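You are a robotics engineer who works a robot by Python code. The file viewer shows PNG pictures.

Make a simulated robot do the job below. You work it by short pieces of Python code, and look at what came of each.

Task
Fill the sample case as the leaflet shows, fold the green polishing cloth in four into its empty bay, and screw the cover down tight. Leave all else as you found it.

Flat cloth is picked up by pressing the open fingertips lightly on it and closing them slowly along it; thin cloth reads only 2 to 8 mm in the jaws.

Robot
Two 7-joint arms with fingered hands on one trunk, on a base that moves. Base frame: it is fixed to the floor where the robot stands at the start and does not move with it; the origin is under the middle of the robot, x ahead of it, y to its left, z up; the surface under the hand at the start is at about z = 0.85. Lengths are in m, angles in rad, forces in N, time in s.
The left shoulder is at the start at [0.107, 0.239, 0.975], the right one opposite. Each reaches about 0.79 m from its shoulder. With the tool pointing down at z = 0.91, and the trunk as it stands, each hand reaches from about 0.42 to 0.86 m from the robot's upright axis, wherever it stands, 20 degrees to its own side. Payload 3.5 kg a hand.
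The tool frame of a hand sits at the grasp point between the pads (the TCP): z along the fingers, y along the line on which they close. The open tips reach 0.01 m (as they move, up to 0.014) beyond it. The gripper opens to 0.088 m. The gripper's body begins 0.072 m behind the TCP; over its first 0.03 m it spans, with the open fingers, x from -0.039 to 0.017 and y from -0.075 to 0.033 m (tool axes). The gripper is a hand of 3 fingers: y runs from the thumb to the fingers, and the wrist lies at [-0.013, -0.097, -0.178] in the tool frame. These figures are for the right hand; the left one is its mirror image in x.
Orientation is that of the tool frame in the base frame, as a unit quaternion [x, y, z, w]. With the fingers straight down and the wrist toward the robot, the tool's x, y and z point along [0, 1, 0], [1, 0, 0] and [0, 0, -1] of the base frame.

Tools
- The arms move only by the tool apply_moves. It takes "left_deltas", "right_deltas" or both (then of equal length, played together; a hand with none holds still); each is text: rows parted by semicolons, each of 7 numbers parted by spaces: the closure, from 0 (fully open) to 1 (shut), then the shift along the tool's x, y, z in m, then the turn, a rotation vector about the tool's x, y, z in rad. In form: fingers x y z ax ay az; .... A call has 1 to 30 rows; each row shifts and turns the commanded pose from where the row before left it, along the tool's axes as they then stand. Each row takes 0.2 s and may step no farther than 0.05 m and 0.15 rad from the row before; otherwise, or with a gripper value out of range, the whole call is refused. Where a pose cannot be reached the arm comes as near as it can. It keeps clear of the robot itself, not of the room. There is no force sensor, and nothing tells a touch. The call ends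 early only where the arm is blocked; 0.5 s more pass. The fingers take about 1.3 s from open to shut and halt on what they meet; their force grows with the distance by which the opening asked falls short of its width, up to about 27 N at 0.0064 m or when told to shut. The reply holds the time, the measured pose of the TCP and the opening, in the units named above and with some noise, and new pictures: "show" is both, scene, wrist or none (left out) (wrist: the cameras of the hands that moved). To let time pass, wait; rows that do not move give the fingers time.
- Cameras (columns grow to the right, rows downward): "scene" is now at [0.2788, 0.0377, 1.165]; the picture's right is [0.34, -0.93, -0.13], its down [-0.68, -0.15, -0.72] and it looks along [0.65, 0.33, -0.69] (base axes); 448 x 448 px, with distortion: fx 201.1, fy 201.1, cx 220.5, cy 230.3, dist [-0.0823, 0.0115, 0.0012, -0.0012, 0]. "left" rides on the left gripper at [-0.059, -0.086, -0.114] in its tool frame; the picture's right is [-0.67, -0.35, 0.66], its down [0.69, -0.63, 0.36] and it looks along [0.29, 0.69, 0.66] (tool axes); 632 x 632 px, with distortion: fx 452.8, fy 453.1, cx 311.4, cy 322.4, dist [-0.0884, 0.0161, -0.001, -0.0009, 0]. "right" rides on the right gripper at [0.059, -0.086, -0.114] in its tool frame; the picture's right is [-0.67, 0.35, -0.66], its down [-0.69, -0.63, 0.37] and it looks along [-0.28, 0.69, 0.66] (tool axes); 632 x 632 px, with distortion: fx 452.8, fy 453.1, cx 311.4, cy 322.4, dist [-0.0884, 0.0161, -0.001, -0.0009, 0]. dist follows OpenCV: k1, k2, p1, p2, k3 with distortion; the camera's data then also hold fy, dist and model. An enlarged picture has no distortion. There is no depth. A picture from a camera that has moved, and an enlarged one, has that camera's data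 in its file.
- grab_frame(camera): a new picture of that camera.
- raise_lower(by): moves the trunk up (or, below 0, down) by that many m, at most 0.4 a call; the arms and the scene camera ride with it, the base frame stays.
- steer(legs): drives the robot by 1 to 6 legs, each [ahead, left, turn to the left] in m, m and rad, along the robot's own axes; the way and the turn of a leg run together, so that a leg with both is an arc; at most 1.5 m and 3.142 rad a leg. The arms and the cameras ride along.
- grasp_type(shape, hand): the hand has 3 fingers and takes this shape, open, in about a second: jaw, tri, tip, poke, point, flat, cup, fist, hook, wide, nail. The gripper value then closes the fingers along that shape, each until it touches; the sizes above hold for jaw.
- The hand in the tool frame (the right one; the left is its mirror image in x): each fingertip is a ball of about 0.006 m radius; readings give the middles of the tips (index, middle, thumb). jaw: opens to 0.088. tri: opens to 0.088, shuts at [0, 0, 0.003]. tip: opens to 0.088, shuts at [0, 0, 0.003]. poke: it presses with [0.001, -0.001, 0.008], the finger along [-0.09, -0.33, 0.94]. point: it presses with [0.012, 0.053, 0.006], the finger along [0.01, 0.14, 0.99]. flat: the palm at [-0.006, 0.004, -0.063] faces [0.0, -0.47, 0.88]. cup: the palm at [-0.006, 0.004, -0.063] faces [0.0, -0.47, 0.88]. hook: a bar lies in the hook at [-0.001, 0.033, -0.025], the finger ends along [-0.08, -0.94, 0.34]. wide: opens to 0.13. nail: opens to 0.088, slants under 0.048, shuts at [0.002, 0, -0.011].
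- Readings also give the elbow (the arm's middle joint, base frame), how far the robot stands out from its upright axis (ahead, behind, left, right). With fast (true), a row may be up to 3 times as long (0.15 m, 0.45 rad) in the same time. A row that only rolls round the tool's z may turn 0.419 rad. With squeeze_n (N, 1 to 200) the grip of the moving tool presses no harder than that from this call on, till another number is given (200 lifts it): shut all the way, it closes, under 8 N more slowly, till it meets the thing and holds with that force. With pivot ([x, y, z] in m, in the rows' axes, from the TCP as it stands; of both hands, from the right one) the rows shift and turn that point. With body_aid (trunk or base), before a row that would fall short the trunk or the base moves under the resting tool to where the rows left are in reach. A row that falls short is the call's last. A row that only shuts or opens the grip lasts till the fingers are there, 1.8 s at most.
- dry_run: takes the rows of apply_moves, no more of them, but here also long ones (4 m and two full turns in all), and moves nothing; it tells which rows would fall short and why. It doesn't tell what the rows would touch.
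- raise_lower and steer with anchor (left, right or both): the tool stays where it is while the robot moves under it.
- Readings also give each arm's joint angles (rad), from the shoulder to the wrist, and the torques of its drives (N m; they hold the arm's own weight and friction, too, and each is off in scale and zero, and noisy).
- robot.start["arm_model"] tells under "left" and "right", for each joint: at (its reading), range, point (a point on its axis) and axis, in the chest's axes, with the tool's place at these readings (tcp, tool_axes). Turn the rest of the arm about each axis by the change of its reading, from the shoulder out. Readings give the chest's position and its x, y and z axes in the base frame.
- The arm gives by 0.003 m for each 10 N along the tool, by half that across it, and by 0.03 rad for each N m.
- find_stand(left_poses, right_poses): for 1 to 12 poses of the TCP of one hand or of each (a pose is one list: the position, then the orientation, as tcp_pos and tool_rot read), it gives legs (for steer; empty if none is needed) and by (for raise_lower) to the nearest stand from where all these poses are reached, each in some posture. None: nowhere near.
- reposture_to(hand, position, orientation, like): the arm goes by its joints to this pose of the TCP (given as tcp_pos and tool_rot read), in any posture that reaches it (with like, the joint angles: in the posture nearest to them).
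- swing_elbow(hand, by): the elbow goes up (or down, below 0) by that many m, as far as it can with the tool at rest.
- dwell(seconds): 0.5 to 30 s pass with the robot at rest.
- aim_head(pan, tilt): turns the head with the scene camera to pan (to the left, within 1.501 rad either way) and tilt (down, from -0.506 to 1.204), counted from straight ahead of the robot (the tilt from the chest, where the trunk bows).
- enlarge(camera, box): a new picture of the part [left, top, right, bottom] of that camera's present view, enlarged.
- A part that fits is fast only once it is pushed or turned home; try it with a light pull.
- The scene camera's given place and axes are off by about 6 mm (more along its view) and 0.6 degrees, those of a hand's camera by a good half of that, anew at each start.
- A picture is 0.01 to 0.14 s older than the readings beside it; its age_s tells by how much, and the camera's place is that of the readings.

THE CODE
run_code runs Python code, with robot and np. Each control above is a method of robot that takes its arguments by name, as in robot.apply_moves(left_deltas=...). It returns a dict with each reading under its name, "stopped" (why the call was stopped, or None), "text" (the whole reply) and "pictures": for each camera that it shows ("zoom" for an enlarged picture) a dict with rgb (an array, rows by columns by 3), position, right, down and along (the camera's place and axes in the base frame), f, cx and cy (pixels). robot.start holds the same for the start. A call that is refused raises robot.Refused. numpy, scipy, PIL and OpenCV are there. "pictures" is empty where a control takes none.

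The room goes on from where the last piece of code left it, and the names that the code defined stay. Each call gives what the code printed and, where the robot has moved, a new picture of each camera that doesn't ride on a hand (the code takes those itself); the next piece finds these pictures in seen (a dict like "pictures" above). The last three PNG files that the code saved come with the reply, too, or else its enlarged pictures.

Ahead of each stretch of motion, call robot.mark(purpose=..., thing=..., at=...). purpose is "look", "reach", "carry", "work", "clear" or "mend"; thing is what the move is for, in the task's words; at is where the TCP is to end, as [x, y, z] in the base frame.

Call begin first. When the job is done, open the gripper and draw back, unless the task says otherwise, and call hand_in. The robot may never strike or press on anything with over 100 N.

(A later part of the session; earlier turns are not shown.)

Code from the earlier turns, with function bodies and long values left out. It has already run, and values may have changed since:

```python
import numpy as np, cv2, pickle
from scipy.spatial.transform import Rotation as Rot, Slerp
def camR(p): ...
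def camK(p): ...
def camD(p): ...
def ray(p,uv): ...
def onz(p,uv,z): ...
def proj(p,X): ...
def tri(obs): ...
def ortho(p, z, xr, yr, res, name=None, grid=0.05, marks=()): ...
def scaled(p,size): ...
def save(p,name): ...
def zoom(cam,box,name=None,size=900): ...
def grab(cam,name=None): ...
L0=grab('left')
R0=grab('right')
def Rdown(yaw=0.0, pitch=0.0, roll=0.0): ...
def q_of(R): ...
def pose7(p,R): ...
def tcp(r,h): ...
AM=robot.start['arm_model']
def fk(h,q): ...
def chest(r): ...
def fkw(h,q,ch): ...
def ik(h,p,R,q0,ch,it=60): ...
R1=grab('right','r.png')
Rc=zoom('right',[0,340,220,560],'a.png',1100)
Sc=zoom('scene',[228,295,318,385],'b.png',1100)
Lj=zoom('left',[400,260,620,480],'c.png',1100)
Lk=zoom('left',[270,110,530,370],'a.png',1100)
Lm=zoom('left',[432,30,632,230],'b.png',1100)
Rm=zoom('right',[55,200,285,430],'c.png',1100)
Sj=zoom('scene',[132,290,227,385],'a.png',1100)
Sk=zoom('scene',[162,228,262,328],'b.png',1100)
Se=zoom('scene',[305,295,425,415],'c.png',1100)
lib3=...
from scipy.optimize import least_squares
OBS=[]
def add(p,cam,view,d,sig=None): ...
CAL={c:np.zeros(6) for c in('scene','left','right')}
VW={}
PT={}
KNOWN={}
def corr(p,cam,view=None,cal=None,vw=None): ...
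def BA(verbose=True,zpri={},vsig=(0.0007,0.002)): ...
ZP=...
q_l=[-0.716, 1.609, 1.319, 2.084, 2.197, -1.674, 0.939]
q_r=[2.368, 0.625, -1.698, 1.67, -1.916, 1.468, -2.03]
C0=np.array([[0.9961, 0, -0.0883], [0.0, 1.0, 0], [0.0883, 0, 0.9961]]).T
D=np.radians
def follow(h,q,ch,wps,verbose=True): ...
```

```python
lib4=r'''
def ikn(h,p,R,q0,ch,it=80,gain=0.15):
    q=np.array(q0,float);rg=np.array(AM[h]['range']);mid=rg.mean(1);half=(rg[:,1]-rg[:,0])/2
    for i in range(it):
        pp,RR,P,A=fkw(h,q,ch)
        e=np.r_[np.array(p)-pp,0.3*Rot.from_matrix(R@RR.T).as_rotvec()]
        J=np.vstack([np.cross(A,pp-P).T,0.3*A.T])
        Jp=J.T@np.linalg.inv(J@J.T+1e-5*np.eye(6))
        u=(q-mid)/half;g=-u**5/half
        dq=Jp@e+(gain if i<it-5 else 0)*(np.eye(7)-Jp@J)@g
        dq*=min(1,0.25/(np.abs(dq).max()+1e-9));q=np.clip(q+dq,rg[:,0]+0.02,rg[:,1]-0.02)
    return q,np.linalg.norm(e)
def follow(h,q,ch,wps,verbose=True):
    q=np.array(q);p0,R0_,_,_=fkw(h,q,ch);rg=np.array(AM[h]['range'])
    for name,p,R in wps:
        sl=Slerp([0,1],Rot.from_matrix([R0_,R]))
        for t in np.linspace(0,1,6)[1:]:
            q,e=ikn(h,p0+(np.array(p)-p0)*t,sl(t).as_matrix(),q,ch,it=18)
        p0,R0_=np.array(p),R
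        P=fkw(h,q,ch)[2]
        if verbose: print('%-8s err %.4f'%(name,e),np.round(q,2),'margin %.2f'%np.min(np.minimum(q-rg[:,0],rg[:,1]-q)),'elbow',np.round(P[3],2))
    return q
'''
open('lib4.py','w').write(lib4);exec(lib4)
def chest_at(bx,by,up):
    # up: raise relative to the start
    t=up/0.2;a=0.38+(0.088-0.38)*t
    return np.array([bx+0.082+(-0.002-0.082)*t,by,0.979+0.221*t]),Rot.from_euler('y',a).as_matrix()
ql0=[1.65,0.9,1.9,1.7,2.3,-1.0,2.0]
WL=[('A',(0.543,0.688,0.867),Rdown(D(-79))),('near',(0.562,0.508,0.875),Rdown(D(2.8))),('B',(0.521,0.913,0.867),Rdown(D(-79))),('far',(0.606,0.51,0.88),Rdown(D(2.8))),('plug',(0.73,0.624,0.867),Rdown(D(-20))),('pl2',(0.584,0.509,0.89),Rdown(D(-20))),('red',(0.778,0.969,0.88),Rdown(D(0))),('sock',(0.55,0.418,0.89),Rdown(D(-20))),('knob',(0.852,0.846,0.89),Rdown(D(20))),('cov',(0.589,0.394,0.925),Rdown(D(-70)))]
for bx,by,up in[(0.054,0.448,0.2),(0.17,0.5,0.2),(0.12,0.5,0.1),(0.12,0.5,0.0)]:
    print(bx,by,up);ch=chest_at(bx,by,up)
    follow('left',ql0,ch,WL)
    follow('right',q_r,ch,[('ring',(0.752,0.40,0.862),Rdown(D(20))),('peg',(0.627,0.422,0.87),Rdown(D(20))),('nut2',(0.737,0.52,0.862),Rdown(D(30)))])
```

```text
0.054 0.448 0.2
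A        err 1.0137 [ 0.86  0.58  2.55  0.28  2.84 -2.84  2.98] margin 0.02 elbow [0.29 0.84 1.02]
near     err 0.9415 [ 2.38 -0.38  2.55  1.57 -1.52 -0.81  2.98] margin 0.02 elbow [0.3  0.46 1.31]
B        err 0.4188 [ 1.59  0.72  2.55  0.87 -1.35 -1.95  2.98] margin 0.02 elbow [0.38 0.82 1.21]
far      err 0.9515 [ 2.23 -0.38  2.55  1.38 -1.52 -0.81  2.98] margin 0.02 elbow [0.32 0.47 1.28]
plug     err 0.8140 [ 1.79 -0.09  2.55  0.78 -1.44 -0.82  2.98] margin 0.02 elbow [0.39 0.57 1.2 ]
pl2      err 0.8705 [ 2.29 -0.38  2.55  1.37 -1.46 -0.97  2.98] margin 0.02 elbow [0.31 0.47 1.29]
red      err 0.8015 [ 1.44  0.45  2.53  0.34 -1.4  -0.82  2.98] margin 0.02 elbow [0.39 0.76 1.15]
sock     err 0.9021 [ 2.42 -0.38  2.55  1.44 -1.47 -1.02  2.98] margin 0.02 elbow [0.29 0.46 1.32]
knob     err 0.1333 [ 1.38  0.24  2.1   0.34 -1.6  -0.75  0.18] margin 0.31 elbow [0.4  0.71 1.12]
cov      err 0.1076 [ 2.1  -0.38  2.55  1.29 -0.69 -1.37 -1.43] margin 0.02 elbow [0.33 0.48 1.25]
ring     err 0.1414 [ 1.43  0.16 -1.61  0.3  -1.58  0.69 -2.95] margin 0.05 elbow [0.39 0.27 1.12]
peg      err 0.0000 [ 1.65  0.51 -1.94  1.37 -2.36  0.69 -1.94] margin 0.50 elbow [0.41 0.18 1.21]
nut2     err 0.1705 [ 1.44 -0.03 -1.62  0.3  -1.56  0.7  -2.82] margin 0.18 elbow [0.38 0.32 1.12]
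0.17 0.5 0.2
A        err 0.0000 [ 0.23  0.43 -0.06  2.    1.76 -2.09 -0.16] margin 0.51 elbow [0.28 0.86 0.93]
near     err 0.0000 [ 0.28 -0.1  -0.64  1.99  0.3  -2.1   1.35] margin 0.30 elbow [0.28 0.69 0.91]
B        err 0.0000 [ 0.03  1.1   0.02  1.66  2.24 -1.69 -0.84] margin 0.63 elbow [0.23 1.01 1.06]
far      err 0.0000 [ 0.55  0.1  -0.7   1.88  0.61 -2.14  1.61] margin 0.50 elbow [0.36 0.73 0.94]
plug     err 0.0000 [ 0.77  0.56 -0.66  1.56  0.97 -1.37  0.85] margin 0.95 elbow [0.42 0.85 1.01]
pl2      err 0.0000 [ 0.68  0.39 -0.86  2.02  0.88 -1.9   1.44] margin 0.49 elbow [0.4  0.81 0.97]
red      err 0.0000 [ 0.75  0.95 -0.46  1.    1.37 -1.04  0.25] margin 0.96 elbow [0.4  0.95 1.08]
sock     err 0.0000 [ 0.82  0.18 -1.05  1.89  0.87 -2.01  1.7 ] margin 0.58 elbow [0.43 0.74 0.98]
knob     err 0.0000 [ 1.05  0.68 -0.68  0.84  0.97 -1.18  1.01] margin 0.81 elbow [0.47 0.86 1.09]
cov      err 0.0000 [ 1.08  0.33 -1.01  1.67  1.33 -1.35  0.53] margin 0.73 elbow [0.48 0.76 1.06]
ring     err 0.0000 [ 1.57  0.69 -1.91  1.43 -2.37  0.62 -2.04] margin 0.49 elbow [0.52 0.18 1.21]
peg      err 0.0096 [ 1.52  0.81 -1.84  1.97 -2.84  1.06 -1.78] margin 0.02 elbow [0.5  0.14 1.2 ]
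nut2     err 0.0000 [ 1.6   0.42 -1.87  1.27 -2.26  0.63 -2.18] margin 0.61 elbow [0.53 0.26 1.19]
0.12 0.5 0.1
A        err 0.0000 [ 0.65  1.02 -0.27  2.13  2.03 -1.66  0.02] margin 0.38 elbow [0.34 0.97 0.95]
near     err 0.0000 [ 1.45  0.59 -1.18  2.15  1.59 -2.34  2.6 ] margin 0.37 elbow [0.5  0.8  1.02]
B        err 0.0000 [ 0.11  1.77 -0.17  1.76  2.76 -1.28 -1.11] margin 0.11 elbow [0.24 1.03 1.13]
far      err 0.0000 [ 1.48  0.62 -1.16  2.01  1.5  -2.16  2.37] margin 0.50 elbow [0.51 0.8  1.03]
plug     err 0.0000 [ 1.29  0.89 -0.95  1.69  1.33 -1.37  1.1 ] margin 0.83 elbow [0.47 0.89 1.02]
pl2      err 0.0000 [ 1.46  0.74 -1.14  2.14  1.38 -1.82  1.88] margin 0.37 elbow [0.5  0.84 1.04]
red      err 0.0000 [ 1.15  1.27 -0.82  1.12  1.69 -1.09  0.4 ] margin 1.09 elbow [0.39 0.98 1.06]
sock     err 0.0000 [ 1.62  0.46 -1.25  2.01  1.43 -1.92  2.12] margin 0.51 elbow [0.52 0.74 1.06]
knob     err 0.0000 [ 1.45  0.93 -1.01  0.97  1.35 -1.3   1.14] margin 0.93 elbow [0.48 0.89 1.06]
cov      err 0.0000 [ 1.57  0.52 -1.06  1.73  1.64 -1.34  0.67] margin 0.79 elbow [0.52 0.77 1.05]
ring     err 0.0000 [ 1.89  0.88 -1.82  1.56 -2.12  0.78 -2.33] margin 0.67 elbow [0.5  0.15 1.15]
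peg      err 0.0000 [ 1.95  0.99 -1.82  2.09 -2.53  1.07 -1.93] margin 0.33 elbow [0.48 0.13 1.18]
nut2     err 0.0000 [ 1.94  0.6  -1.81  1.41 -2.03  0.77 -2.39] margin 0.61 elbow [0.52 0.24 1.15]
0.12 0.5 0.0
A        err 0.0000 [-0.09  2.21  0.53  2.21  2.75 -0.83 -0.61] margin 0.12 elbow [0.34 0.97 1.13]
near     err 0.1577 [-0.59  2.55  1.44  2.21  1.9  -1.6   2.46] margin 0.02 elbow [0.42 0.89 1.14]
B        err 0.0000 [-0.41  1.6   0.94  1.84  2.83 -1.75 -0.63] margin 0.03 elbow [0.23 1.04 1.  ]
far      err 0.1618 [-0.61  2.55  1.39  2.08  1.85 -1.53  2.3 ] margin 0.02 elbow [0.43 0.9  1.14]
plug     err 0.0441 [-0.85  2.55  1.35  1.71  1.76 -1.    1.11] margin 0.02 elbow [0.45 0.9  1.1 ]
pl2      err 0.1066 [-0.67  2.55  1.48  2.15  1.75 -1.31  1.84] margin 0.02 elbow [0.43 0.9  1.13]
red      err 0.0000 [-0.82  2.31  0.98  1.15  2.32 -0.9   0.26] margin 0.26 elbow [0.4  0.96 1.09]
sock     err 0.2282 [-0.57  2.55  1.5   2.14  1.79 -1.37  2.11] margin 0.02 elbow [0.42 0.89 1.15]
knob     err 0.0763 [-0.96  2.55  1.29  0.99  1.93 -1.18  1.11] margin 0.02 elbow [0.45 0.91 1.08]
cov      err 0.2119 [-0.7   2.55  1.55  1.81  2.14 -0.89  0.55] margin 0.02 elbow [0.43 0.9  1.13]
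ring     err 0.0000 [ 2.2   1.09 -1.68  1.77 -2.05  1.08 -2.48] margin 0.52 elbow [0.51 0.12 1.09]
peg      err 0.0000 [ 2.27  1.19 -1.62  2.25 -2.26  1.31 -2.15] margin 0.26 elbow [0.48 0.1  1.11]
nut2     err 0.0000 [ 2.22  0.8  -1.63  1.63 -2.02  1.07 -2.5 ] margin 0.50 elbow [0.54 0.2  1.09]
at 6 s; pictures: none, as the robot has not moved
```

```python
import itertools
pr,Rr,Pr,_=fk('right',q_r)
best=[]
for s in itertools.product([1,-1],repeat=7):
    pl,Rl,Pl,_=fk('left',np.array(q_r)*s)
    best.append((np.linalg.norm(Pl-Pr*[1,-1,1])+np.linalg.norm(pl-pr*[1,-1,1]),s))
print(sorted(best)[:3])
lib5=r'''
def rows_from(p0,R0,poses):
    # poses: list of (grip,p,R) absolute, each one row
    out=[];p,R=np.array(p0,float),R0
    for g,pn,Rn in poses:
        d=R.T@(np.array(pn)-p);a=Rot.from_matrix(R.T@Rn).as_rotvec()
        out.append('%.4f %.5f %.5f %.5f %.5f %.5f %.5f'%(g,*d,*a));p,R=np.array(pn,float),Rn
    return '; '.join(out)
'''
open('lib5.py','w').write(lib5);exec(lib5)
pL,RL=tcp(r_l:= {'left_tcp_pos':[0.3939, 0.8836, 1.1963],'left_tool_rot':[0.703, 0.711, -0.002, 0.0]},'left')
print(robot.dry_run(left_deltas=rows_from(pL,RL,[(0,(0.543,0.688,0.95),Rdown(D(-79))),(0,(0.543,0.688,0.867),Rdown(D(-79))),(0,(0.562,0.508,0.93),Rdown(D(2.8)))]))['text'])
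```

```text
[(np.float64(0.012311440315214498), (1, 1, 1, 1, 1, 1, 1)), (np.float64(0.042801703965967025), (1, 1, 1, 1, -1, -1, -1)), (np.float64(0.06502642677632657), (1, 1, 1, 1, 1, 1, -1))]
every row is in reach
left fingertips at the last pose, as now bent (base frame): [[0.609, 0.504, 0.929], [0.61, 0.518, 0.928], [0.51, 0.505, 0.93]]
at 6 s; pictures: scene
```

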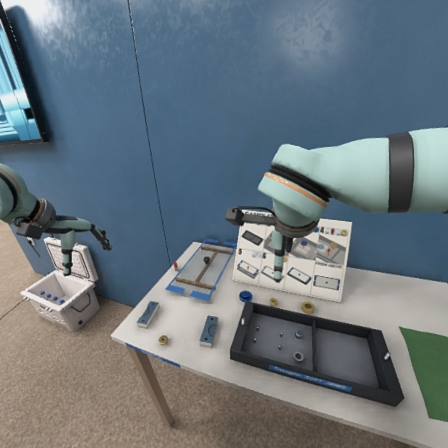

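```python
for bx,by,up in[(0.054,0.448,0.2),(0.18,0.48,0.2)]:
  for q0 in ([1.6,0.8,-1.9,1.7,-2.3,1.0,-2.0],[1.6,0.8,-1.6,1.7,1.0,-1.0,1.1]):
    print(bx,by,up);ch=chest_at(bx,by,up)
    follow('left',q0,ch,WL)
```

```text
0.054 0.448 0.2
A        err 0.5069 [ 1.01  1.   -1.1   1.26 -1.43  1.15 -2.98] margin 0.02 elbow [0.32 0.89 1.12]
near     err 0.0000 [ 1.48  0.65 -1.71  1.74 -2.82  1.36 -1.74] margin 0.05 elbow [0.4  0.76 1.18]
B        err 0.0000 [ 1.46  1.19 -2.38  0.95 -2.64 -1.31 -1.84] margin 0.19 elbow [0.31 0.91 1.22]
far      err 0.0000 [ 1.61  0.59 -1.85  1.56 -2.6   1.13 -1.69] margin 0.26 elbow [0.41 0.74 1.21]
plug     err 0.0268 [ 1.43  0.62 -1.73  0.84 -1.58  0.55 -2.98] margin 0.02 elbow [0.4  0.76 1.16]
pl2      err 0.0000 [ 1.63  0.72 -1.87  1.69 -2.56  0.84 -1.89] margin 0.30 elbow [0.4  0.77 1.23]
red      err 0.3241 [ 1.22  0.68 -1.3   0.05 -1.19  0.93 -2.98] margin 0.02 elbow [0.38 0.79 1.12]
sock     err 0.0000 [ 1.62  0.5  -1.79  1.65 -2.63  1.06 -1.86] margin 0.23 elbow [0.41 0.71 1.21]
knob     err 0.1410 [ 1.29  0.47 -1.58  0.05 -1.47  0.82 -2.98] margin 0.02 elbow [0.39 0.73 1.11]
cov      err 1.1873 [-0.9  -0.38 -0.41  0.05 -0.61  0.36 -2.98] margin 0.02 elbow [-0.11  0.54  1.01]
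0.054 0.448 0.2
A        err 0.0000 [ 1.08  1.14 -1.33  1.49  2.35 -0.93 -0.9 ] margin 0.51 elbow [0.3  0.91 1.16]
near     err 0.0000 [ 1.18  0.63 -1.32  1.74  1.03 -1.6   1.99] margin 0.78 elbow [0.37 0.78 1.11]
B        err 0.0000 [ 0.79  1.22 -0.91  0.95  2.66 -1.55 -1.28] margin 0.20 elbow [0.25 0.94 1.13]
far      err 0.0000 [ 1.11  0.55 -1.14  1.55  0.99 -1.57  1.76] margin 0.96 elbow [0.37 0.77 1.08]
plug     err 0.0000 [ 1.18  0.57 -1.06  0.83  1.4  -0.87  0.38] margin 0.80 elbow [0.38 0.77 1.11]
pl2      err 0.0000 [ 1.09  0.68 -1.14  1.68  1.04 -1.3   1.31] margin 0.83 elbow [0.36 0.8  1.09]
red      err 0.1184 [ 1.19  0.64 -0.82  0.07  1.87 -0.94 -0.39] margin 0.03 elbow [0.38 0.79 1.12]
sock     err 1.2259 [ 2.95  0.56 -0.27  0.05  1.71 -1.81 -2.98] margin 0.02 elbow [0.15 0.65 1.53]
knob     err 1.4592 [ 2.95  0.73 -0.94  0.05  0.8  -0.89 -2.98] margin 0.02 elbow [0.16 0.69 1.53]
cov      err 1.3142 [ 2.41  2.55  2.52  0.05  2.63 -1.25 -2.98] margin 0.02 elbow [-0.02  0.94  1.15]
0.18 0.48 0.2
A        err 0.0005 [ 1.85  1.1  -2.55  2.04 -2.32 -0.22 -2.58] margin 0.02 elbow [0.46 0.9  1.3 ]
near     err 0.0000 [ 1.81  0.43 -2.06  2.09 -2.83  1.48 -1.15] margin 0.03 elbow [0.54 0.71 1.25]
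B        err 0.0496 [ 1.73  1.54 -2.55  1.64 -2.84 -0.87 -2.07] margin 0.02 elbow [0.36 0.98 1.29]
far      err 0.0000 [ 1.68  0.54 -1.92  1.98 -2.84  1.48 -1.4 ] margin 0.02 elbow [0.54 0.75 1.23]
plug     err 0.0000 [ 1.54  0.87 -1.91  1.63 -2.53  0.64 -1.97] margin 0.34 elbow [0.5  0.85 1.22]
pl2      err 0.0242 [ 1.71  0.65 -1.96  2.11 -2.84  1.21 -1.54] margin 0.02 elbow [0.53 0.78 1.24]
red      err 0.1022 [ 1.13  1.2  -1.46  1.   -1.47  0.56 -2.98] margin 0.02 elbow [0.42 0.95 1.17]
sock     err 0.0000 [ 1.76  0.35 -1.89  1.99 -2.83  1.36 -1.5 ] margin 0.03 elbow [0.54 0.69 1.23]
knob     err 0.0000 [ 1.47  0.86 -1.88  0.91 -1.92  0.68 -2.3 ] margin 0.68 elbow [0.5  0.86 1.2 ]
cov      err 0.0000 [ 1.85  0.49 -1.93  1.77 -2.11  0.41 -2.43] margin 0.57 elbow [0.53 0.72 1.27]
0.18 0.48 0.2
A        err 0.0000 [ 1.27  1.36 -1.74  2.06  1.97 -0.45 -0.67] margin 0.45 elbow [0.4  0.97 1.22]
near     err 0.0000 [ 0.9   0.5  -1.21  2.1   1.06 -2.2   2.34] margin 0.42 elbow [0.46 0.8  1.02]
B        err 0.0000 [ 0.67  1.67 -1.23  1.66  2.79 -1.   -1.54] margin 0.07 elbow [0.29 1.01 1.22]
far      err 0.0000 [ 0.94  0.51 -1.15  1.98  1.03 -2.06  2.17] margin 0.54 elbow [0.47 0.8  1.03]
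plug     err 0.0000 [ 0.99  0.84 -1.1   1.63  1.05 -1.09  1.07] margin 0.88 elbow [0.46 0.88 1.09]
pl2      err 0.0000 [ 0.93  0.64 -1.15  2.11  0.96 -1.72  1.71] margin 0.41 elbow [0.46 0.84 1.05]
red      err 0.0000 [ 0.9   1.14 -0.96  1.    1.68 -0.78  0.2 ] margin 0.96 elbow [0.41 0.95 1.13]
sock     err 0.0000 [ 1.02  0.35 -1.25  1.99  0.99 -1.93  1.93] margin 0.53 elbow [0.48 0.75 1.03]
knob     err 0.0000 [ 1.09  0.81 -0.94  0.91  1.13 -1.08  1.07] margin 0.87 elbow [0.48 0.87 1.12]
cov      err 0.0000 [ 1.18  0.47 -1.16  1.77  1.35 -1.2   0.6 ] margin 0.74 elbow [0.51 0.77 1.09]
at 6 s; pictures: none, as the robot has not moved
```

```python
lib6=r'''
LAST={}
def upd(r):
    for k,v in r.items():
        if k not in('pictures','text'):LAST[k]=v
    return r
def cur(h): return tcp(LAST,h)
def yaw_of(R): return np.degrees(np.arctan2(R[1,1],R[0,1]))
def tilt_of(R): return np.degrees(np.array([R[0,2],R[1,2]]))
def show(r=None,hs=('left','right')):
    r=r or LAST
    for h in hs:
        p,R=tcp(r,h)
        print(h,p,'yaw %.2f'%yaw_of(R),'lean',np.round(tilt_of(R),2),'open',r[h+'_opening'],'q',r[h+'_joint angles'],'elb',r[h+'_elbow'])
    print('t',r['clock'],'stopped',r['stopped'],'base',r['robot x, y, heading'],'chest',r['chest position'])
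def plan(p0,R0,g0,wps,v=0.04,w=0.135,blend=0.04,vend=0.008,vstart=0.015,n=None):
    # wps: (grip,pos,R); rounded corners, eased ends; returns absolute poses, one per row
    P=[np.array(p0,float)]+[np.array(x[1],float) for x in wps];Rs=[R0]+[x[2] for x in wps];G=[g0]+[x[0] for x in wps]
    N=len(P)-1;S=np.linspace(0,N,200*N+1)
    L=[np.linalg.norm(P[i+1]-P[i]) for i in range(N)]
    pos=np.array([np.interp(S,range(N+1),[p[k] for p in P]) for k in range(3)]).T
    for i in range(1,N):
        if L[i-1]<1e-6 or L[i]<1e-6: continue
        b=min(blend,0.48*L[i-1],0.48*L[i]);a0=i-b/L[i-1];a1=i+b/L[i]
        A=P[i]+(P[i-1]-P[i])*b/L[i-1];B=P[i]+(P[i+1]-P[i])*b/L[i]
        m=(S>a0)&(S<a1);t=np.where(S[m]<i,0.5*(S[m]-a0)/(i-a0),0.5+0.5*(S[m]-i)/(a1-i))[:,None]
        pos[m]=(1-t)**2*A+2*t*(1-t)*P[i]+t*t*B
    rot=Slerp(range(N+1),Rot.from_matrix(Rs))(S);gs=np.interp(S,range(N+1),G)
    ds=np.linalg.norm(np.diff(pos,axis=0),axis=1);da=(rot[:-1].inv()*rot[1:]).magnitude()
    e=np.maximum(ds,da*v/w);c=np.r_[0,np.cumsum(e)];cm=(c[1:]+c[:-1])/2;acc=0.010
    vv=np.minimum(v,np.minimum(np.sqrt(min(vstart,v)**2+2*acc*cm),np.sqrt(min(vend,v)**2+2*0.6*acc*(c[-1]-cm))))
    T=np.r_[0,np.cumsum(e/vv+1e-9)]
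    k=max(1,int(np.ceil(T[-1])));k=max(k,n or 0)
    s=np.interp(np.linspace(0,T[-1],k+1)[1:],T,S)
    rr=Slerp(range(N+1),Rot.from_matrix(Rs))(np.clip(s,0,N)).as_matrix()
    return [(float(np.interp(si,S,gs)),np.array([np.interp(si,S,pos[:,j]) for j in range(3)]),rr[i]) for i,si in enumerate(s)]
GR={'left':0.0,'right':0.0}
def go(left=None,right=None,dry=False,kw={},quiet=False,**o):
    W={h:x for h,x in(('left',left),('right',right)) if x}
    pl={h:plan(*cur(h),GR[h],W[h],**o) for h in W}
    n=max(len(x) for x in pl.values())
    o2=dict(o);o2['n']=n
    pl={h:plan(*cur(h),GR[h],W[h],**o2) for h in W}
    rows={h:rows_from(*cur(h),pl[h]).split('; ') for h in W}
    if dry:
        print(n,'rows');print(robot.dry_run(**{h+'_deltas':'; '.join(rows[h][:30]) for h in W})['text']);return
    for i in range(0,n,30):
        r=upd(robot.apply_moves(**{h+'_deltas':'; '.join(rows[h][i:i+30]) for h in W},**kw))
        if r['stopped']:print('STOPPED',r['stopped']);print(r['text']);break
    for h in W:GR[h]=W[h][-1][0]
    if not quiet:show(r,list(W))
    return r
def rel(h,d=(0,0,0),g=None,n=1,rot=(0,0,0),quiet=False,**kw):
    # shift by d (base axes) and turn by rot (base axes), from the commanded pose
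    p,R=cur(h);g=GR[h] if g is None else g
    Rn=[Rot.from_rotvec(np.array(rot)*(i+1)/n).as_matrix()@R for i in range(n)]
    rows=rows_from(p,R,[(GR[h]+(g-GR[h])*(i+1)/n,p+np.array(d)*(i+1)/n,Rn[i]) for i in range(n)])
    r=upd(robot.apply_moves(**{h+'_deltas':rows},**kw));GR[h]=g
    if r['stopped']:print('STOPPED',r['stopped'])
    if not quiet:show(r,[h])
    return r
def gof(w): return float(np.clip(1-w/0.088,0,1))
def mark(purpose,thing,at): robot.mark(purpose=purpose,thing=thing,at=[round(float(a),4) for a in at])
'''
open('lib6.py','w').write(lib6);exec(lib6)
mark('reach','soft jaws and sample case',[0.51,0.91,1.196])
r=upd(robot.steer(legs=[[0.115,0.03,0]]));show()
mark('look','soft jaws and sample case',cur('left')[0])
r=upd(robot.aim_head(pan=0.25,tilt=0.85));print(r['text'])
```

```text
left [0.5145 0.9147 1.1964] yaw 0.65 lean [-0.32 -0.16] open 0.0879 q [-0.716, 1.607, 1.323, 2.086, 2.197, -1.676, 0.941] elb [0.1716, 1.0138, 1.2534]
right [0.6428 0.5318 1.1997] yaw 0.49 lean [ 0.08 -0.08] open 0.0877 q [2.37, 0.625, -1.698, 1.672, -1.916, 1.47, -2.028] elb [0.4583, 0.2437, 1.4288]
t 8.3 stopped None base [0.1792, 0.4779, 0.012] chest [0.1774, 0.4802, 1.1994]
clock: 9.6
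left_tcp_pos: [0.5128, 0.9138, 1.1959]
left_tool_rot: [0.703, 0.711, -0.002, 0.0]
left_opening: 0.0879
left_shape: jaw
left_fingertips: [[-0.0047, 0.0489, 0.0018], [0.0086, 0.0503, 0.0036], [-0.0004, -0.051, 0.0008]]
left_joint angles: [-0.716, 1.609, 1.319, 2.084, 2.197, -1.674, 0.939]
left_joint torques: [2.26, 5.35, 4.96, -1.53, -0.05, 0.19, 0.06]
left_elbow: [0.1696, 1.0151, 1.2529]
right_tcp_pos: [0.6421, 0.5308, 1.1995]
right_tool_rot: [0.704, 0.71, 0.0, 0.002]
right_opening: 0.0877
right_shape: jaw
right_fingertips: [[0.0051, 0.0488, 0.0022], [-0.0088, 0.0497, 0.0025], [-0.0002, -0.0496, 0.0007]]
right_joint angles: [2.368, 0.623, -1.698, 1.669, -1.916, 1.468, -2.03]
right_joint torques: [12.3, 5.45, 4.45, -3.29, -0.36, -0.15, 0.08]
right_elbow: [0.4576, 0.2448, 1.426]
trunk travel left (down, up): [-0.275, 0.179]
robot x, y, heading: [0.1788, 0.4778, 0.012]
stands out: [0.529, 0.265, 0.607, 0.303]
chest position: [0.1748, 0.4792, 1.1999]
chest axes: [[0.9961, 0.0094, -0.0882], [-0.0096, 1.0, -0.0018], [0.0882, 0.0027, 0.9961]]
head pan, tilt: [0.248, 0.848]
at 10 s; pictures: scene
```

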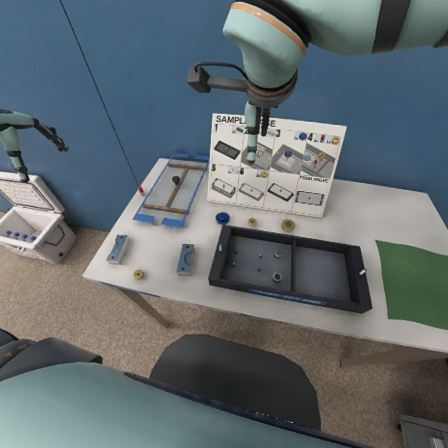

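```python
S2=grab('scene')
S2a=zoom('scene',[102,205,202,305],'a.png',1100)
S2b=zoom('scene',[205,205,305,305],'b.png',1100)
S2c=zoom('scene',[290,215,448,373],'c.png',1100)
S2d=zoom('scene',[125,135,225,235],None,1100)
R2=grab('right');L2=grab('left')
```

```text
at 10 s; pictures: a.png, b.png, c.png
```

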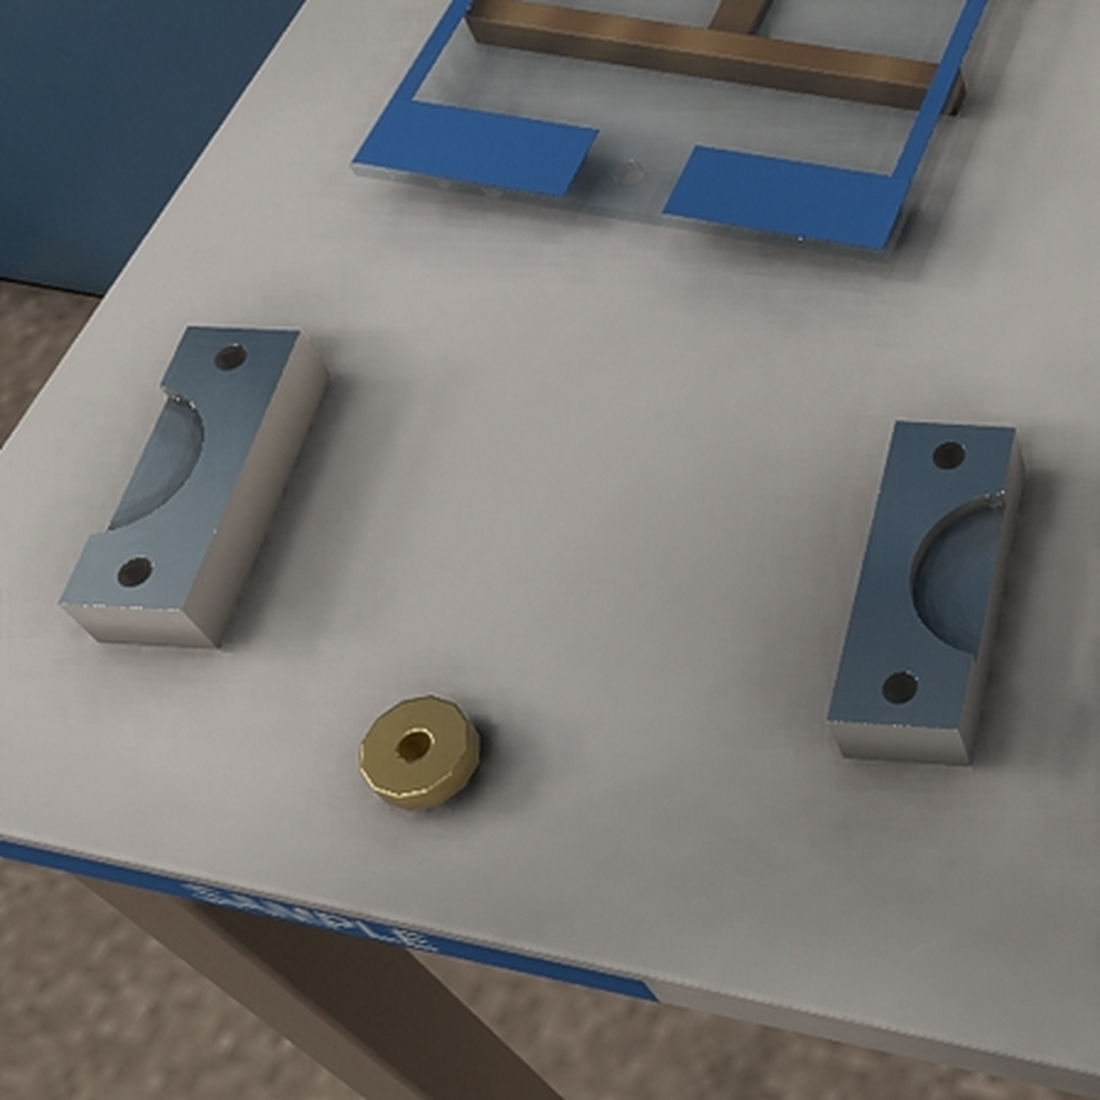

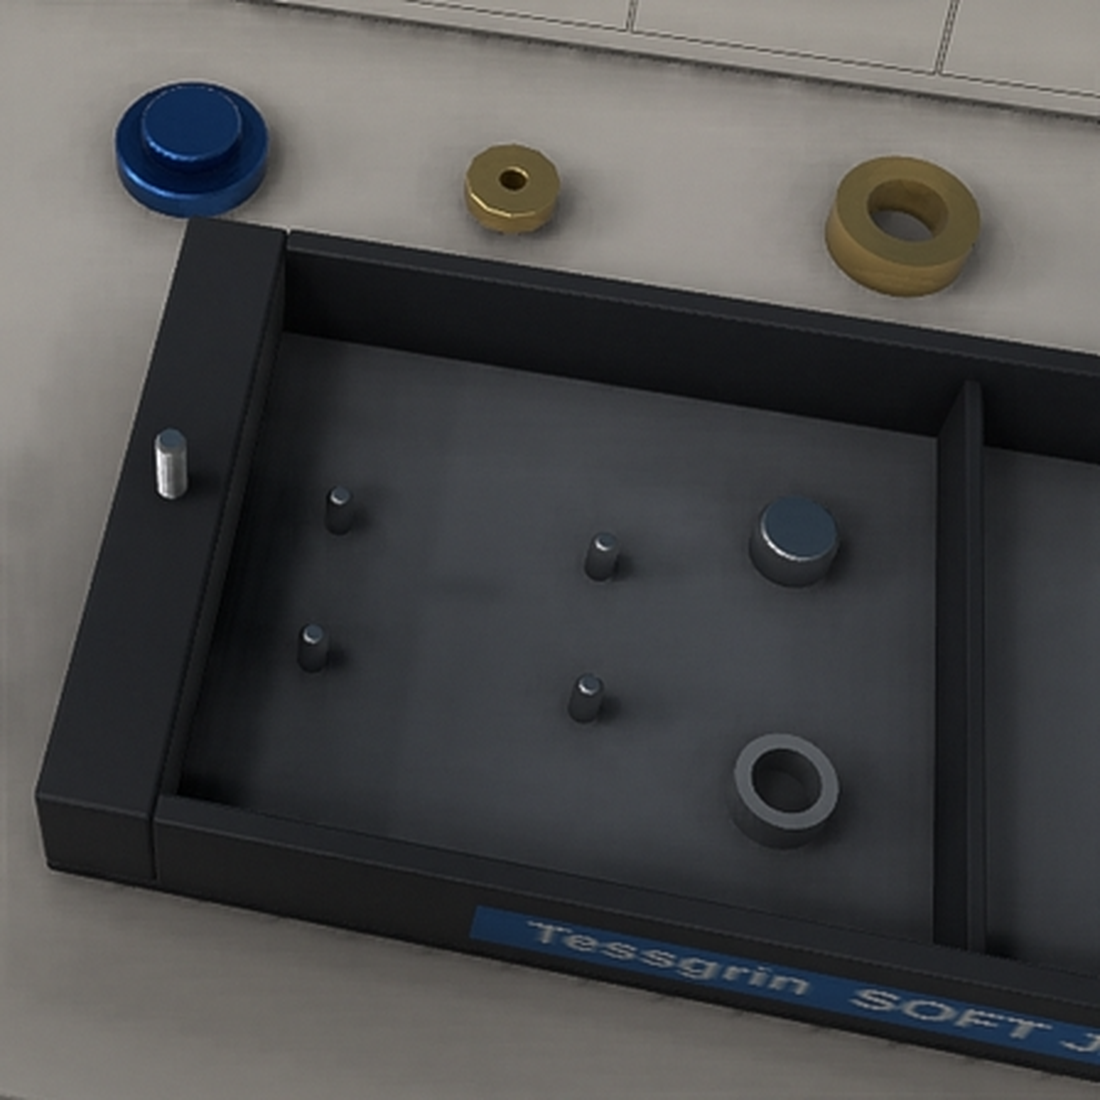

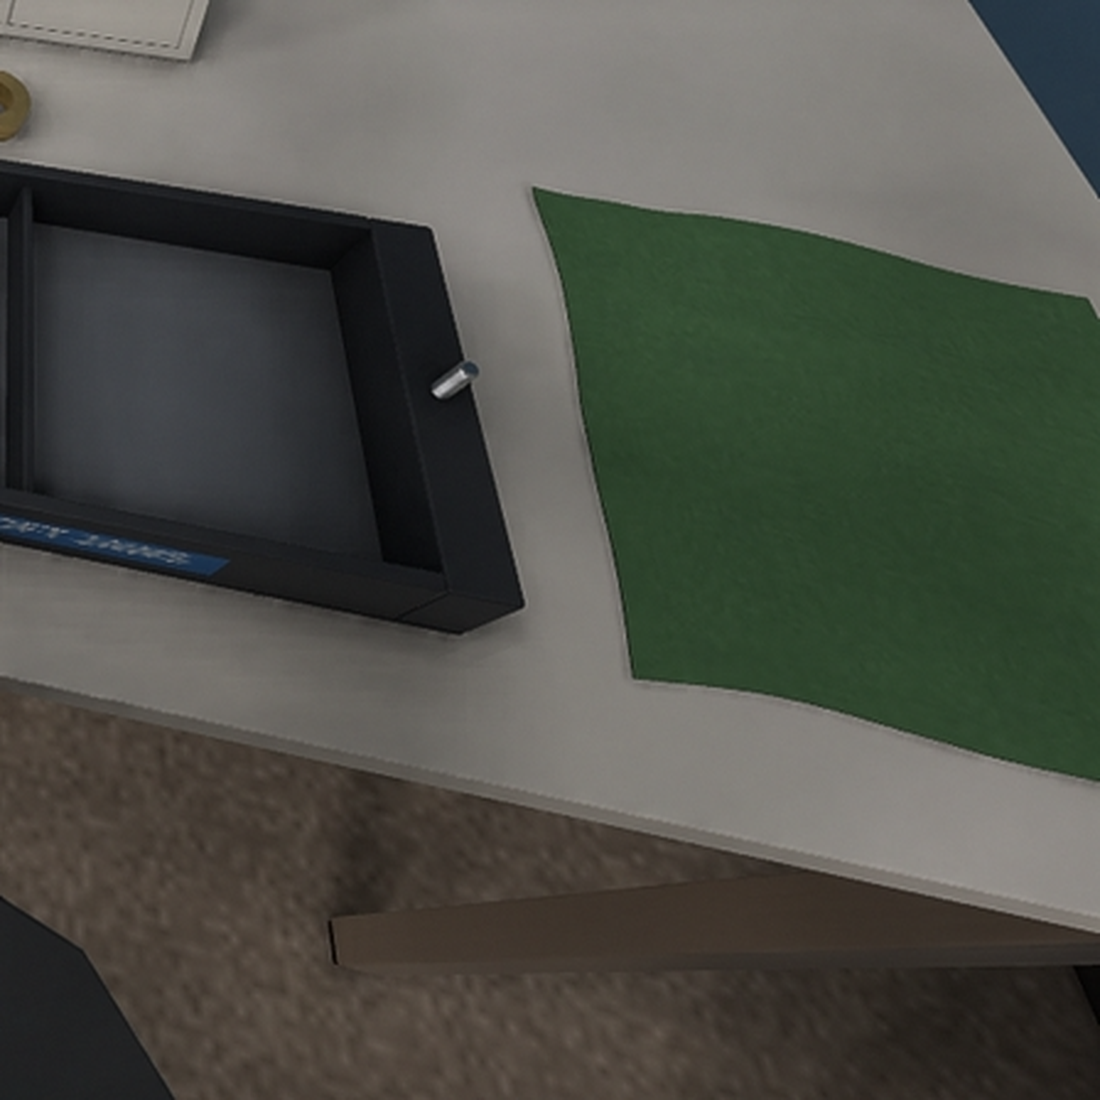

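```python
add(S2a,'scene','S2',dict(bF=(231,357),bN=(135,572),bFL=(188,326),bFR=(300,330),bNR=(183,610),bNL=(60,603),bNRb=(220,648),aF=(949,456),aN=(900,688),aFL=(896,420),aFR=(1016,427),aNR=(960,727),aNL=(827,721),nut1=(415,746),vNL=(352,162),vNR=(884,249),nLi=(599,130),nLo=(565,195),nRi=(697,146),nRo=(663,213)))
add(S2b,'scene','S2',dict(studL=(172,439),pFL=(341,495),pNL=(314,633),pFR=(606,541),pNR=(590,683),peg=(799,527),sock=(787,782),nut2=(514,179),ring=(909,210),plug=(192,123),cFL=(191,216),cNL=(36,795),lf1=(629,30),lf2=(939,73)))
add(S2c,'scene','S2',dict(studR=(470,369),cFR=(432,227),cNR=(524,604),clFL=(532,187),clNL=(633,678),clFR=(1088,298)))
add(R0,'right','R0',dict(clNL=(98,345)),1.0)
OBS[:]=[o for o in OBS if not(o[2]=='R1' and o[3]=='clFL')]
BA(zpri=ZP,vsig=(0.001,0.002))
for n in PT: print(n,PT[n])
```

```text
scene [ 0.0038 -0.0043 -0.0049  0.0026 -0.0087 -0.0038]
left [ 0.0012 -0.0015 -0.0014  0.0013  0.0004  0.0034]
right [-0.0048 -0.0004 -0.0009  0.0032  0.0151 -0.0013]
L0 [ 0.0004  0.0004 -0.0008 -0.0017 -0.0012  0.0002]
L1 [-0.0003 -0.0006  0.0007  0.002   0.0013  0.0003]
R0 [ 0.0015 -0.0008  0.0003 -0.0001  0.0003  0.0014]
R1 [-0.0027  0.0007 -0.0003  0.0006  0.0011 -0.0016]
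S1 [-0.0005  0.0002  0.0002  0.0017  0.0007 -0.0004]
S2 [ 0.0007 -0.0004 -0.0003 -0.0015 -0.0012  0.0001]
  res R1 ring [-4.   0.5]
  res R1 lf2 [138.4  -1.3]
  res R0 clFL [-2.6  0.6]
  res L0 bF [-2.9  1.1]
  res S2 lf1 [-290.8  -42.6]
  res S2 lf2 [-1.8  4.3]
aF [0.5785 0.6927 0.8784]
aFL [0.5858 0.7121 0.8784]
aFR [0.5925 0.6772 0.8783]
bF [0.5573 0.9182 0.8783]
bFL [0.5643 0.9379 0.8783]
bFR [0.5713 0.903  0.8783]
bN [0.4845 0.9037 0.8784]
bNL [0.4704 0.919  0.8783]
bNR [0.4773 0.8839 0.8783]
bNRb [0.4778 0.884  0.8547]
cFL [0.6701 0.6052 0.9028]
cFR [0.6918 0.188  0.9029]
clFL [0.7711 0.1022 0.8567]
fLi [1.0327 0.8708 0.874 ]
fLo [1.0597 0.8726 0.874 ]
fRi [1.0339 0.8369 0.874 ]
fRo [1.061  0.8381 0.874 ]
knob [0.8511 0.8439 0.9019]
lf0 [0.8009 0.6921 0.8664]
lf1 [0.8094 0.591  0.8632]
nLi [0.6711 0.8526 0.874 ]
nLo [0.643  0.8513 0.8739]
nRi [0.6731 0.8181 0.874 ]
nRo [0.6443 0.8165 0.874 ]
nut1 [0.4605 0.8052 0.8685]
nut2 [0.7364 0.5179 0.8684]
pFL [0.6042 0.545  0.8769]
pFR [0.608  0.4712 0.8769]
pNL [0.5605 0.5427 0.8769]
pNR [0.5641 0.4691 0.8768]
peg [0.6277 0.4197 0.8732]
plug [0.7298 0.6215 0.8739]
red [0.7771 0.9663 0.8928]
ring [0.753  0.3971 0.8693]
sock [0.5509 0.4161 0.8741]
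studL [0.579  0.5866 0.9281]
studR [0.5981 0.1984 0.9279]
vFL [1.0554 0.9469 0.8739]
vNL [0.6387 0.9256 0.8741]
vNR [0.6481 0.7418 0.8739]
aN [0.5066 0.6799 0.8766]
aNL [0.4922 0.6948 0.8776]
aNR [0.5008 0.6607 0.8745]
cNL [0.4889 0.5969 0.8989]
cNR [0.5125 0.1743 0.8953]
clNL [0.5087 0.1104 0.8559]
lf2 [ 2.3045  0.0892 -0.6714]
at 10 s; pictures: none, as the robot has not moved
```

```python
OBS[:]=[o for o in OBS if not(o[2]=='S2' and o[3] in('lf1','lf2'))]
add(S2b,'scene','S2',dict(lf2=(629,30)))
ZP={('vNR','vNL','vFL','nRi','nRo','nLi','nLo','fRo','fRi','fLo','fLi'):0.0003,('pFL','pNL','pFR','pNR'):0.0002,('aF','aN','aNL','aNR','aFL','aFR','bF','bN','bFL','bFR','bNR','bNL'):0.0002,('nut1','nut2'):0.0002,('studL','studR'):0.0003,('cFL','cFR','cNL','cNR'):0.0003}
for c in CAL:CAL[c]=np.zeros(6)
VW.clear()
BA(zpri=ZP,vsig=(0.001,0.002))
for n in PT: print(n,PT[n])
A=(PT['aF']+PT['aN'])/2;u=PT['aF']-PT['aN'];yawA=np.degrees(np.arctan2(u[1],u[0]))-90;print(A,yawA,np.linalg.norm(u))
go(left=[(0.25,(0.53,0.74,1.0),Rdown(D(-65))),(0.3,(A[0],A[1],0.925),Rdown(D(yawA)))],dry=True)
```

```text
scene [ 0.0014 -0.0011 -0.0029  0.0056 -0.0083 -0.0053]
left [ 0.0019  0.0008  0.0011  0.0017 -0.0014  0.0014]
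right [ 0.0001 -0.0016  0.0002  0.0005 -0.003  -0.0001]
L0 [ 0.      0.0003 -0.0005 -0.0011 -0.0014 -0.0007]
L1 [ 0.0002 -0.0002  0.0005  0.0014  0.0012  0.0009]
R0 [ 0.0004 -0.0001  0.     -0.0001  0.0002  0.0005]
R1 [-0.0003 -0.0001 -0.      0.0002 -0.0007 -0.0005]
S1 [-0.0001 -0.0002  0.0001  0.0003 -0.0002 -0.0005]
S2 [ 0.0002  0.0001 -0.0001  0.     -0.0003  0.0002]
  res L0 bF [-2.5  1. ]
aF [0.5789 0.6951 0.8753]
aFL [0.5862 0.7145 0.8753]
aFR [0.5931 0.6796 0.8752]
bF [0.5575 0.9206 0.8752]
bFL [0.5645 0.9403 0.8752]
bFR [0.5714 0.9054 0.8753]
bN [0.4845 0.9059 0.8753]
bNL [0.4705 0.9211 0.8752]
bNR [0.4774 0.886  0.8752]
bNRb [0.478  0.8862 0.8514]
cFL [0.6709 0.6077 0.8998]
cFR [0.6931 0.1899 0.8999]
clFL [0.7736 0.1033 0.8527]
fLi [1.0342 0.8742 0.871 ]
fLo [1.0613 0.876  0.8711]
fRi [1.0354 0.8402 0.8711]
fRo [1.0627 0.8415 0.8711]
knob [0.8517 0.8468 0.8991]
lf0 [0.8017 0.6948 0.8635]
lf1 [0.8081 0.5946 0.8624]
nLi [0.6715 0.8552 0.8711]
nLo [0.6433 0.8538 0.871 ]
nRi [0.6735 0.8206 0.871 ]
nRo [0.6446 0.8191 0.871 ]
nut1 [0.4606 0.8073 0.8655]
nut2 [0.7372 0.5204 0.8654]
pFL [0.6034 0.5472 0.8761]
pFR [0.6072 0.4735 0.8761]
pNL [0.5597 0.5447 0.8762]
pNR [0.5634 0.4711 0.8761]
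peg [0.6266 0.4222 0.8729]
plug [0.7301 0.6244 0.8716]
red [0.7776 0.9692 0.8898]
ring [0.7514 0.4    0.8689]
sock [0.5497 0.4184 0.8744]
studL [0.5797 0.5888 0.9251]
studR [0.5993 0.2002 0.925 ]
vFL [1.0568 0.9505 0.871 ]
vNL [0.6389 0.9282 0.8711]
vNR [0.6486 0.7443 0.871 ]
aN [0.506  0.6816 0.8752]
aNL [0.492  0.6968 0.8753]
aNR [0.4993 0.6617 0.8752]
cNL [0.4872 0.5983 0.8998]
cNR [0.5091 0.1806 0.8998]
clNL [0.5097 0.1113 0.8515]
lf2 [0.8097 0.494  0.8659]
[0.5425 0.6883 0.8753] -79.51437040532747 0.07415769479457271
14 rows
left hand would fall short: row 14 (row 14: joint 1, 5 at its end (1 is at the shoulder); short by 0.006 m and 0.017 rad; another posture of the arm reaches the last pose; with body_aid the robot looks for a place from which the rows are in reach)
left fingertips at the last pose, as now bent (base frame): [[0.545, 0.639, 0.924], [0.559, 0.64, 0.923], [0.533, 0.737, 0.926]]
at 10 s; pictures: scene
```

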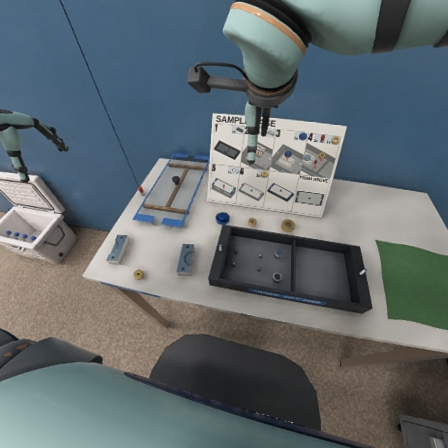

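```python
ch=chest(LAST);qn=np.array(LAST['left_joint angles'])
tgt=(A[0],A[1],0.985)
for q0 in([1.27,1.36,-1.74,2.06,1.97,-0.45,-0.67],[0.9,1.1,-0.9,2.1,1.9,-1.2,-0.2],[0.65,1.02,-0.27,2.13,2.03,-1.66,0.02]):
    q,e=ik('left',np.array(tgt),Rdown(D(yawA)),q0,ch);print(np.round(q,2),e)
    for t in np.linspace(0,1,7):
        p,R,P,_=fkw('left',qn+(q-qn)*t,ch);print('  ',np.round(p,3),np.round(R[:,2],2),np.round(P[3],2))
```

```text
[ 1.52  1.54 -1.67  2.19  2.23 -0.73 -0.57] 5.628375010018696e-06
   [0.509 0.913 1.198] [-0. -0. -1.] [0.17 1.01 1.25]
   [0.531 0.869 1.144] [-0.05 -0.07 -1.  ] [0.2  1.02 1.22]
   [0.549 0.814 1.099] [-0.08 -0.1  -0.99] [0.24 1.02 1.21]
   [0.558 0.759 1.064] [-0.09 -0.12 -0.99] [0.28 1.01 1.21]
   [0.557 0.714 1.034] [-0.08 -0.1  -0.99] [0.31 1.   1.22]
   [0.55  0.689 1.007] [-0.06 -0.06 -1.  ] [0.34 0.99 1.24]
   [0.542 0.688 0.985] [-0. -0. -1.] [0.36 0.98 1.27]
[ 0.78  1.41 -0.75  2.17  2.11 -1.13 -0.28] 3.623538240635097e-06
   [0.509 0.913 1.198] [-0. -0. -1.] [0.17 1.01 1.25]
   [0.521 0.894 1.152] [-0.04 -0.02 -1.  ] [0.18 1.02 1.23]
   [0.535 0.863 1.109] [-0.06 -0.04 -1.  ] [0.21 1.02 1.2 ]
   [0.546 0.822 1.071] [-0.06 -0.04 -1.  ] [0.24 1.02 1.18]
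   [0.552 0.775 1.039] [-0.06 -0.04 -1.  ] [0.27 1.01 1.17]
   [0.551 0.728 1.01 ] [-0.03 -0.02 -1.  ] [0.31 1.01 1.17]
   [0.542 0.688 0.985] [-0. -0. -1.] [0.34 0.99 1.18]
[ 0.48  1.05 -0.27  2.16  2.08 -1.66 -0.03] 0.00010458640551012695
   [0.509 0.913 1.198] [-0. -0. -1.] [0.17 1.01 1.25]
   [0.507 0.919 1.153] [-0.04 -0.01 -1.  ] [0.17 1.02 1.21]
   [0.512 0.906 1.107] [-0.07 -0.02 -1.  ] [0.18 1.02 1.17]
   [0.523 0.873 1.063] [-0.09 -0.03 -1.  ] [0.21 1.01 1.14]
   [0.535 0.822 1.028] [-0.09 -0.03 -1.  ] [0.24 1.   1.1 ]
   [0.544 0.758 1.002] [-0.06 -0.02 -1.  ] [0.29 0.99 1.08]
   [0.542 0.688 0.985] [-0.  0. -1.] [0.33 0.97 1.07]
at 10 s; pictures: none, as the robot has not moved
```

```python
mark('reach','soft jaw',(A[0],A[1],0.96))
r=upd(robot.reposture_to(hand='left',position=[float(A[0]),float(A[1]),0.96],orientation=[float(v) for v in q_of(Rdown(D(yawA)))],like=[0.8,1.35,-0.8,2.15,2.1,-1.1,-0.3]));show()
L3=grab('left','l.png')
```

```text
left [0.5414 0.6884 0.9587] yaw -79.56 lean [ 0.01 -0.11] open 0.0879 q [0.754, 1.4, -0.808, 2.18, 2.035, -1.061, -0.311] elb [0.3387, 0.9951, 1.1729]
right [0.642  0.5307 1.1997] yaw 0.49 lean [ 0.16 -0.16] open 0.0877 q [2.37, 0.623, -1.698, 1.67, -1.916, 1.47, -2.028] elb [0.4576, 0.2448, 1.426]
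t 13.1 stopped None base [0.1788, 0.4778, 0.012] chest [0.1759, 0.4781, 1.1997]
at 13 s; pictures: scene, l.png
```

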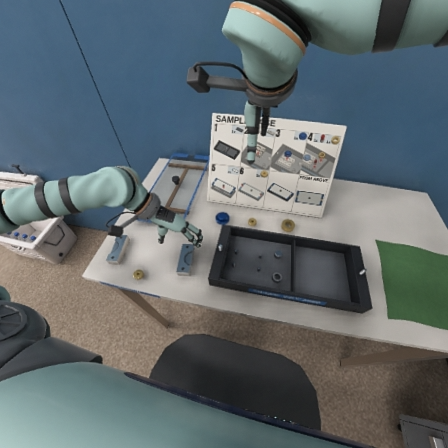

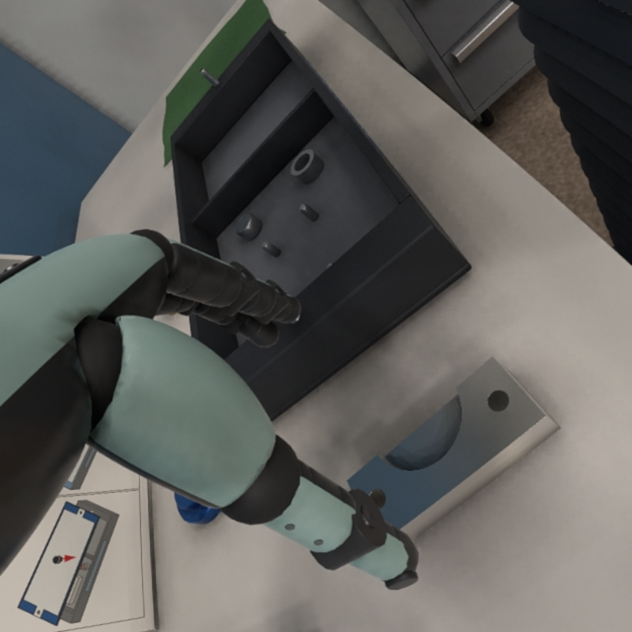

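```python
L3a=zoom('left',[335,335,575,575],'a.png',1100)
L3b=zoom('left',[170,50,410,290],'b.png',1100)
```

```text
at 13 s; pictures: a.png, b.png
```

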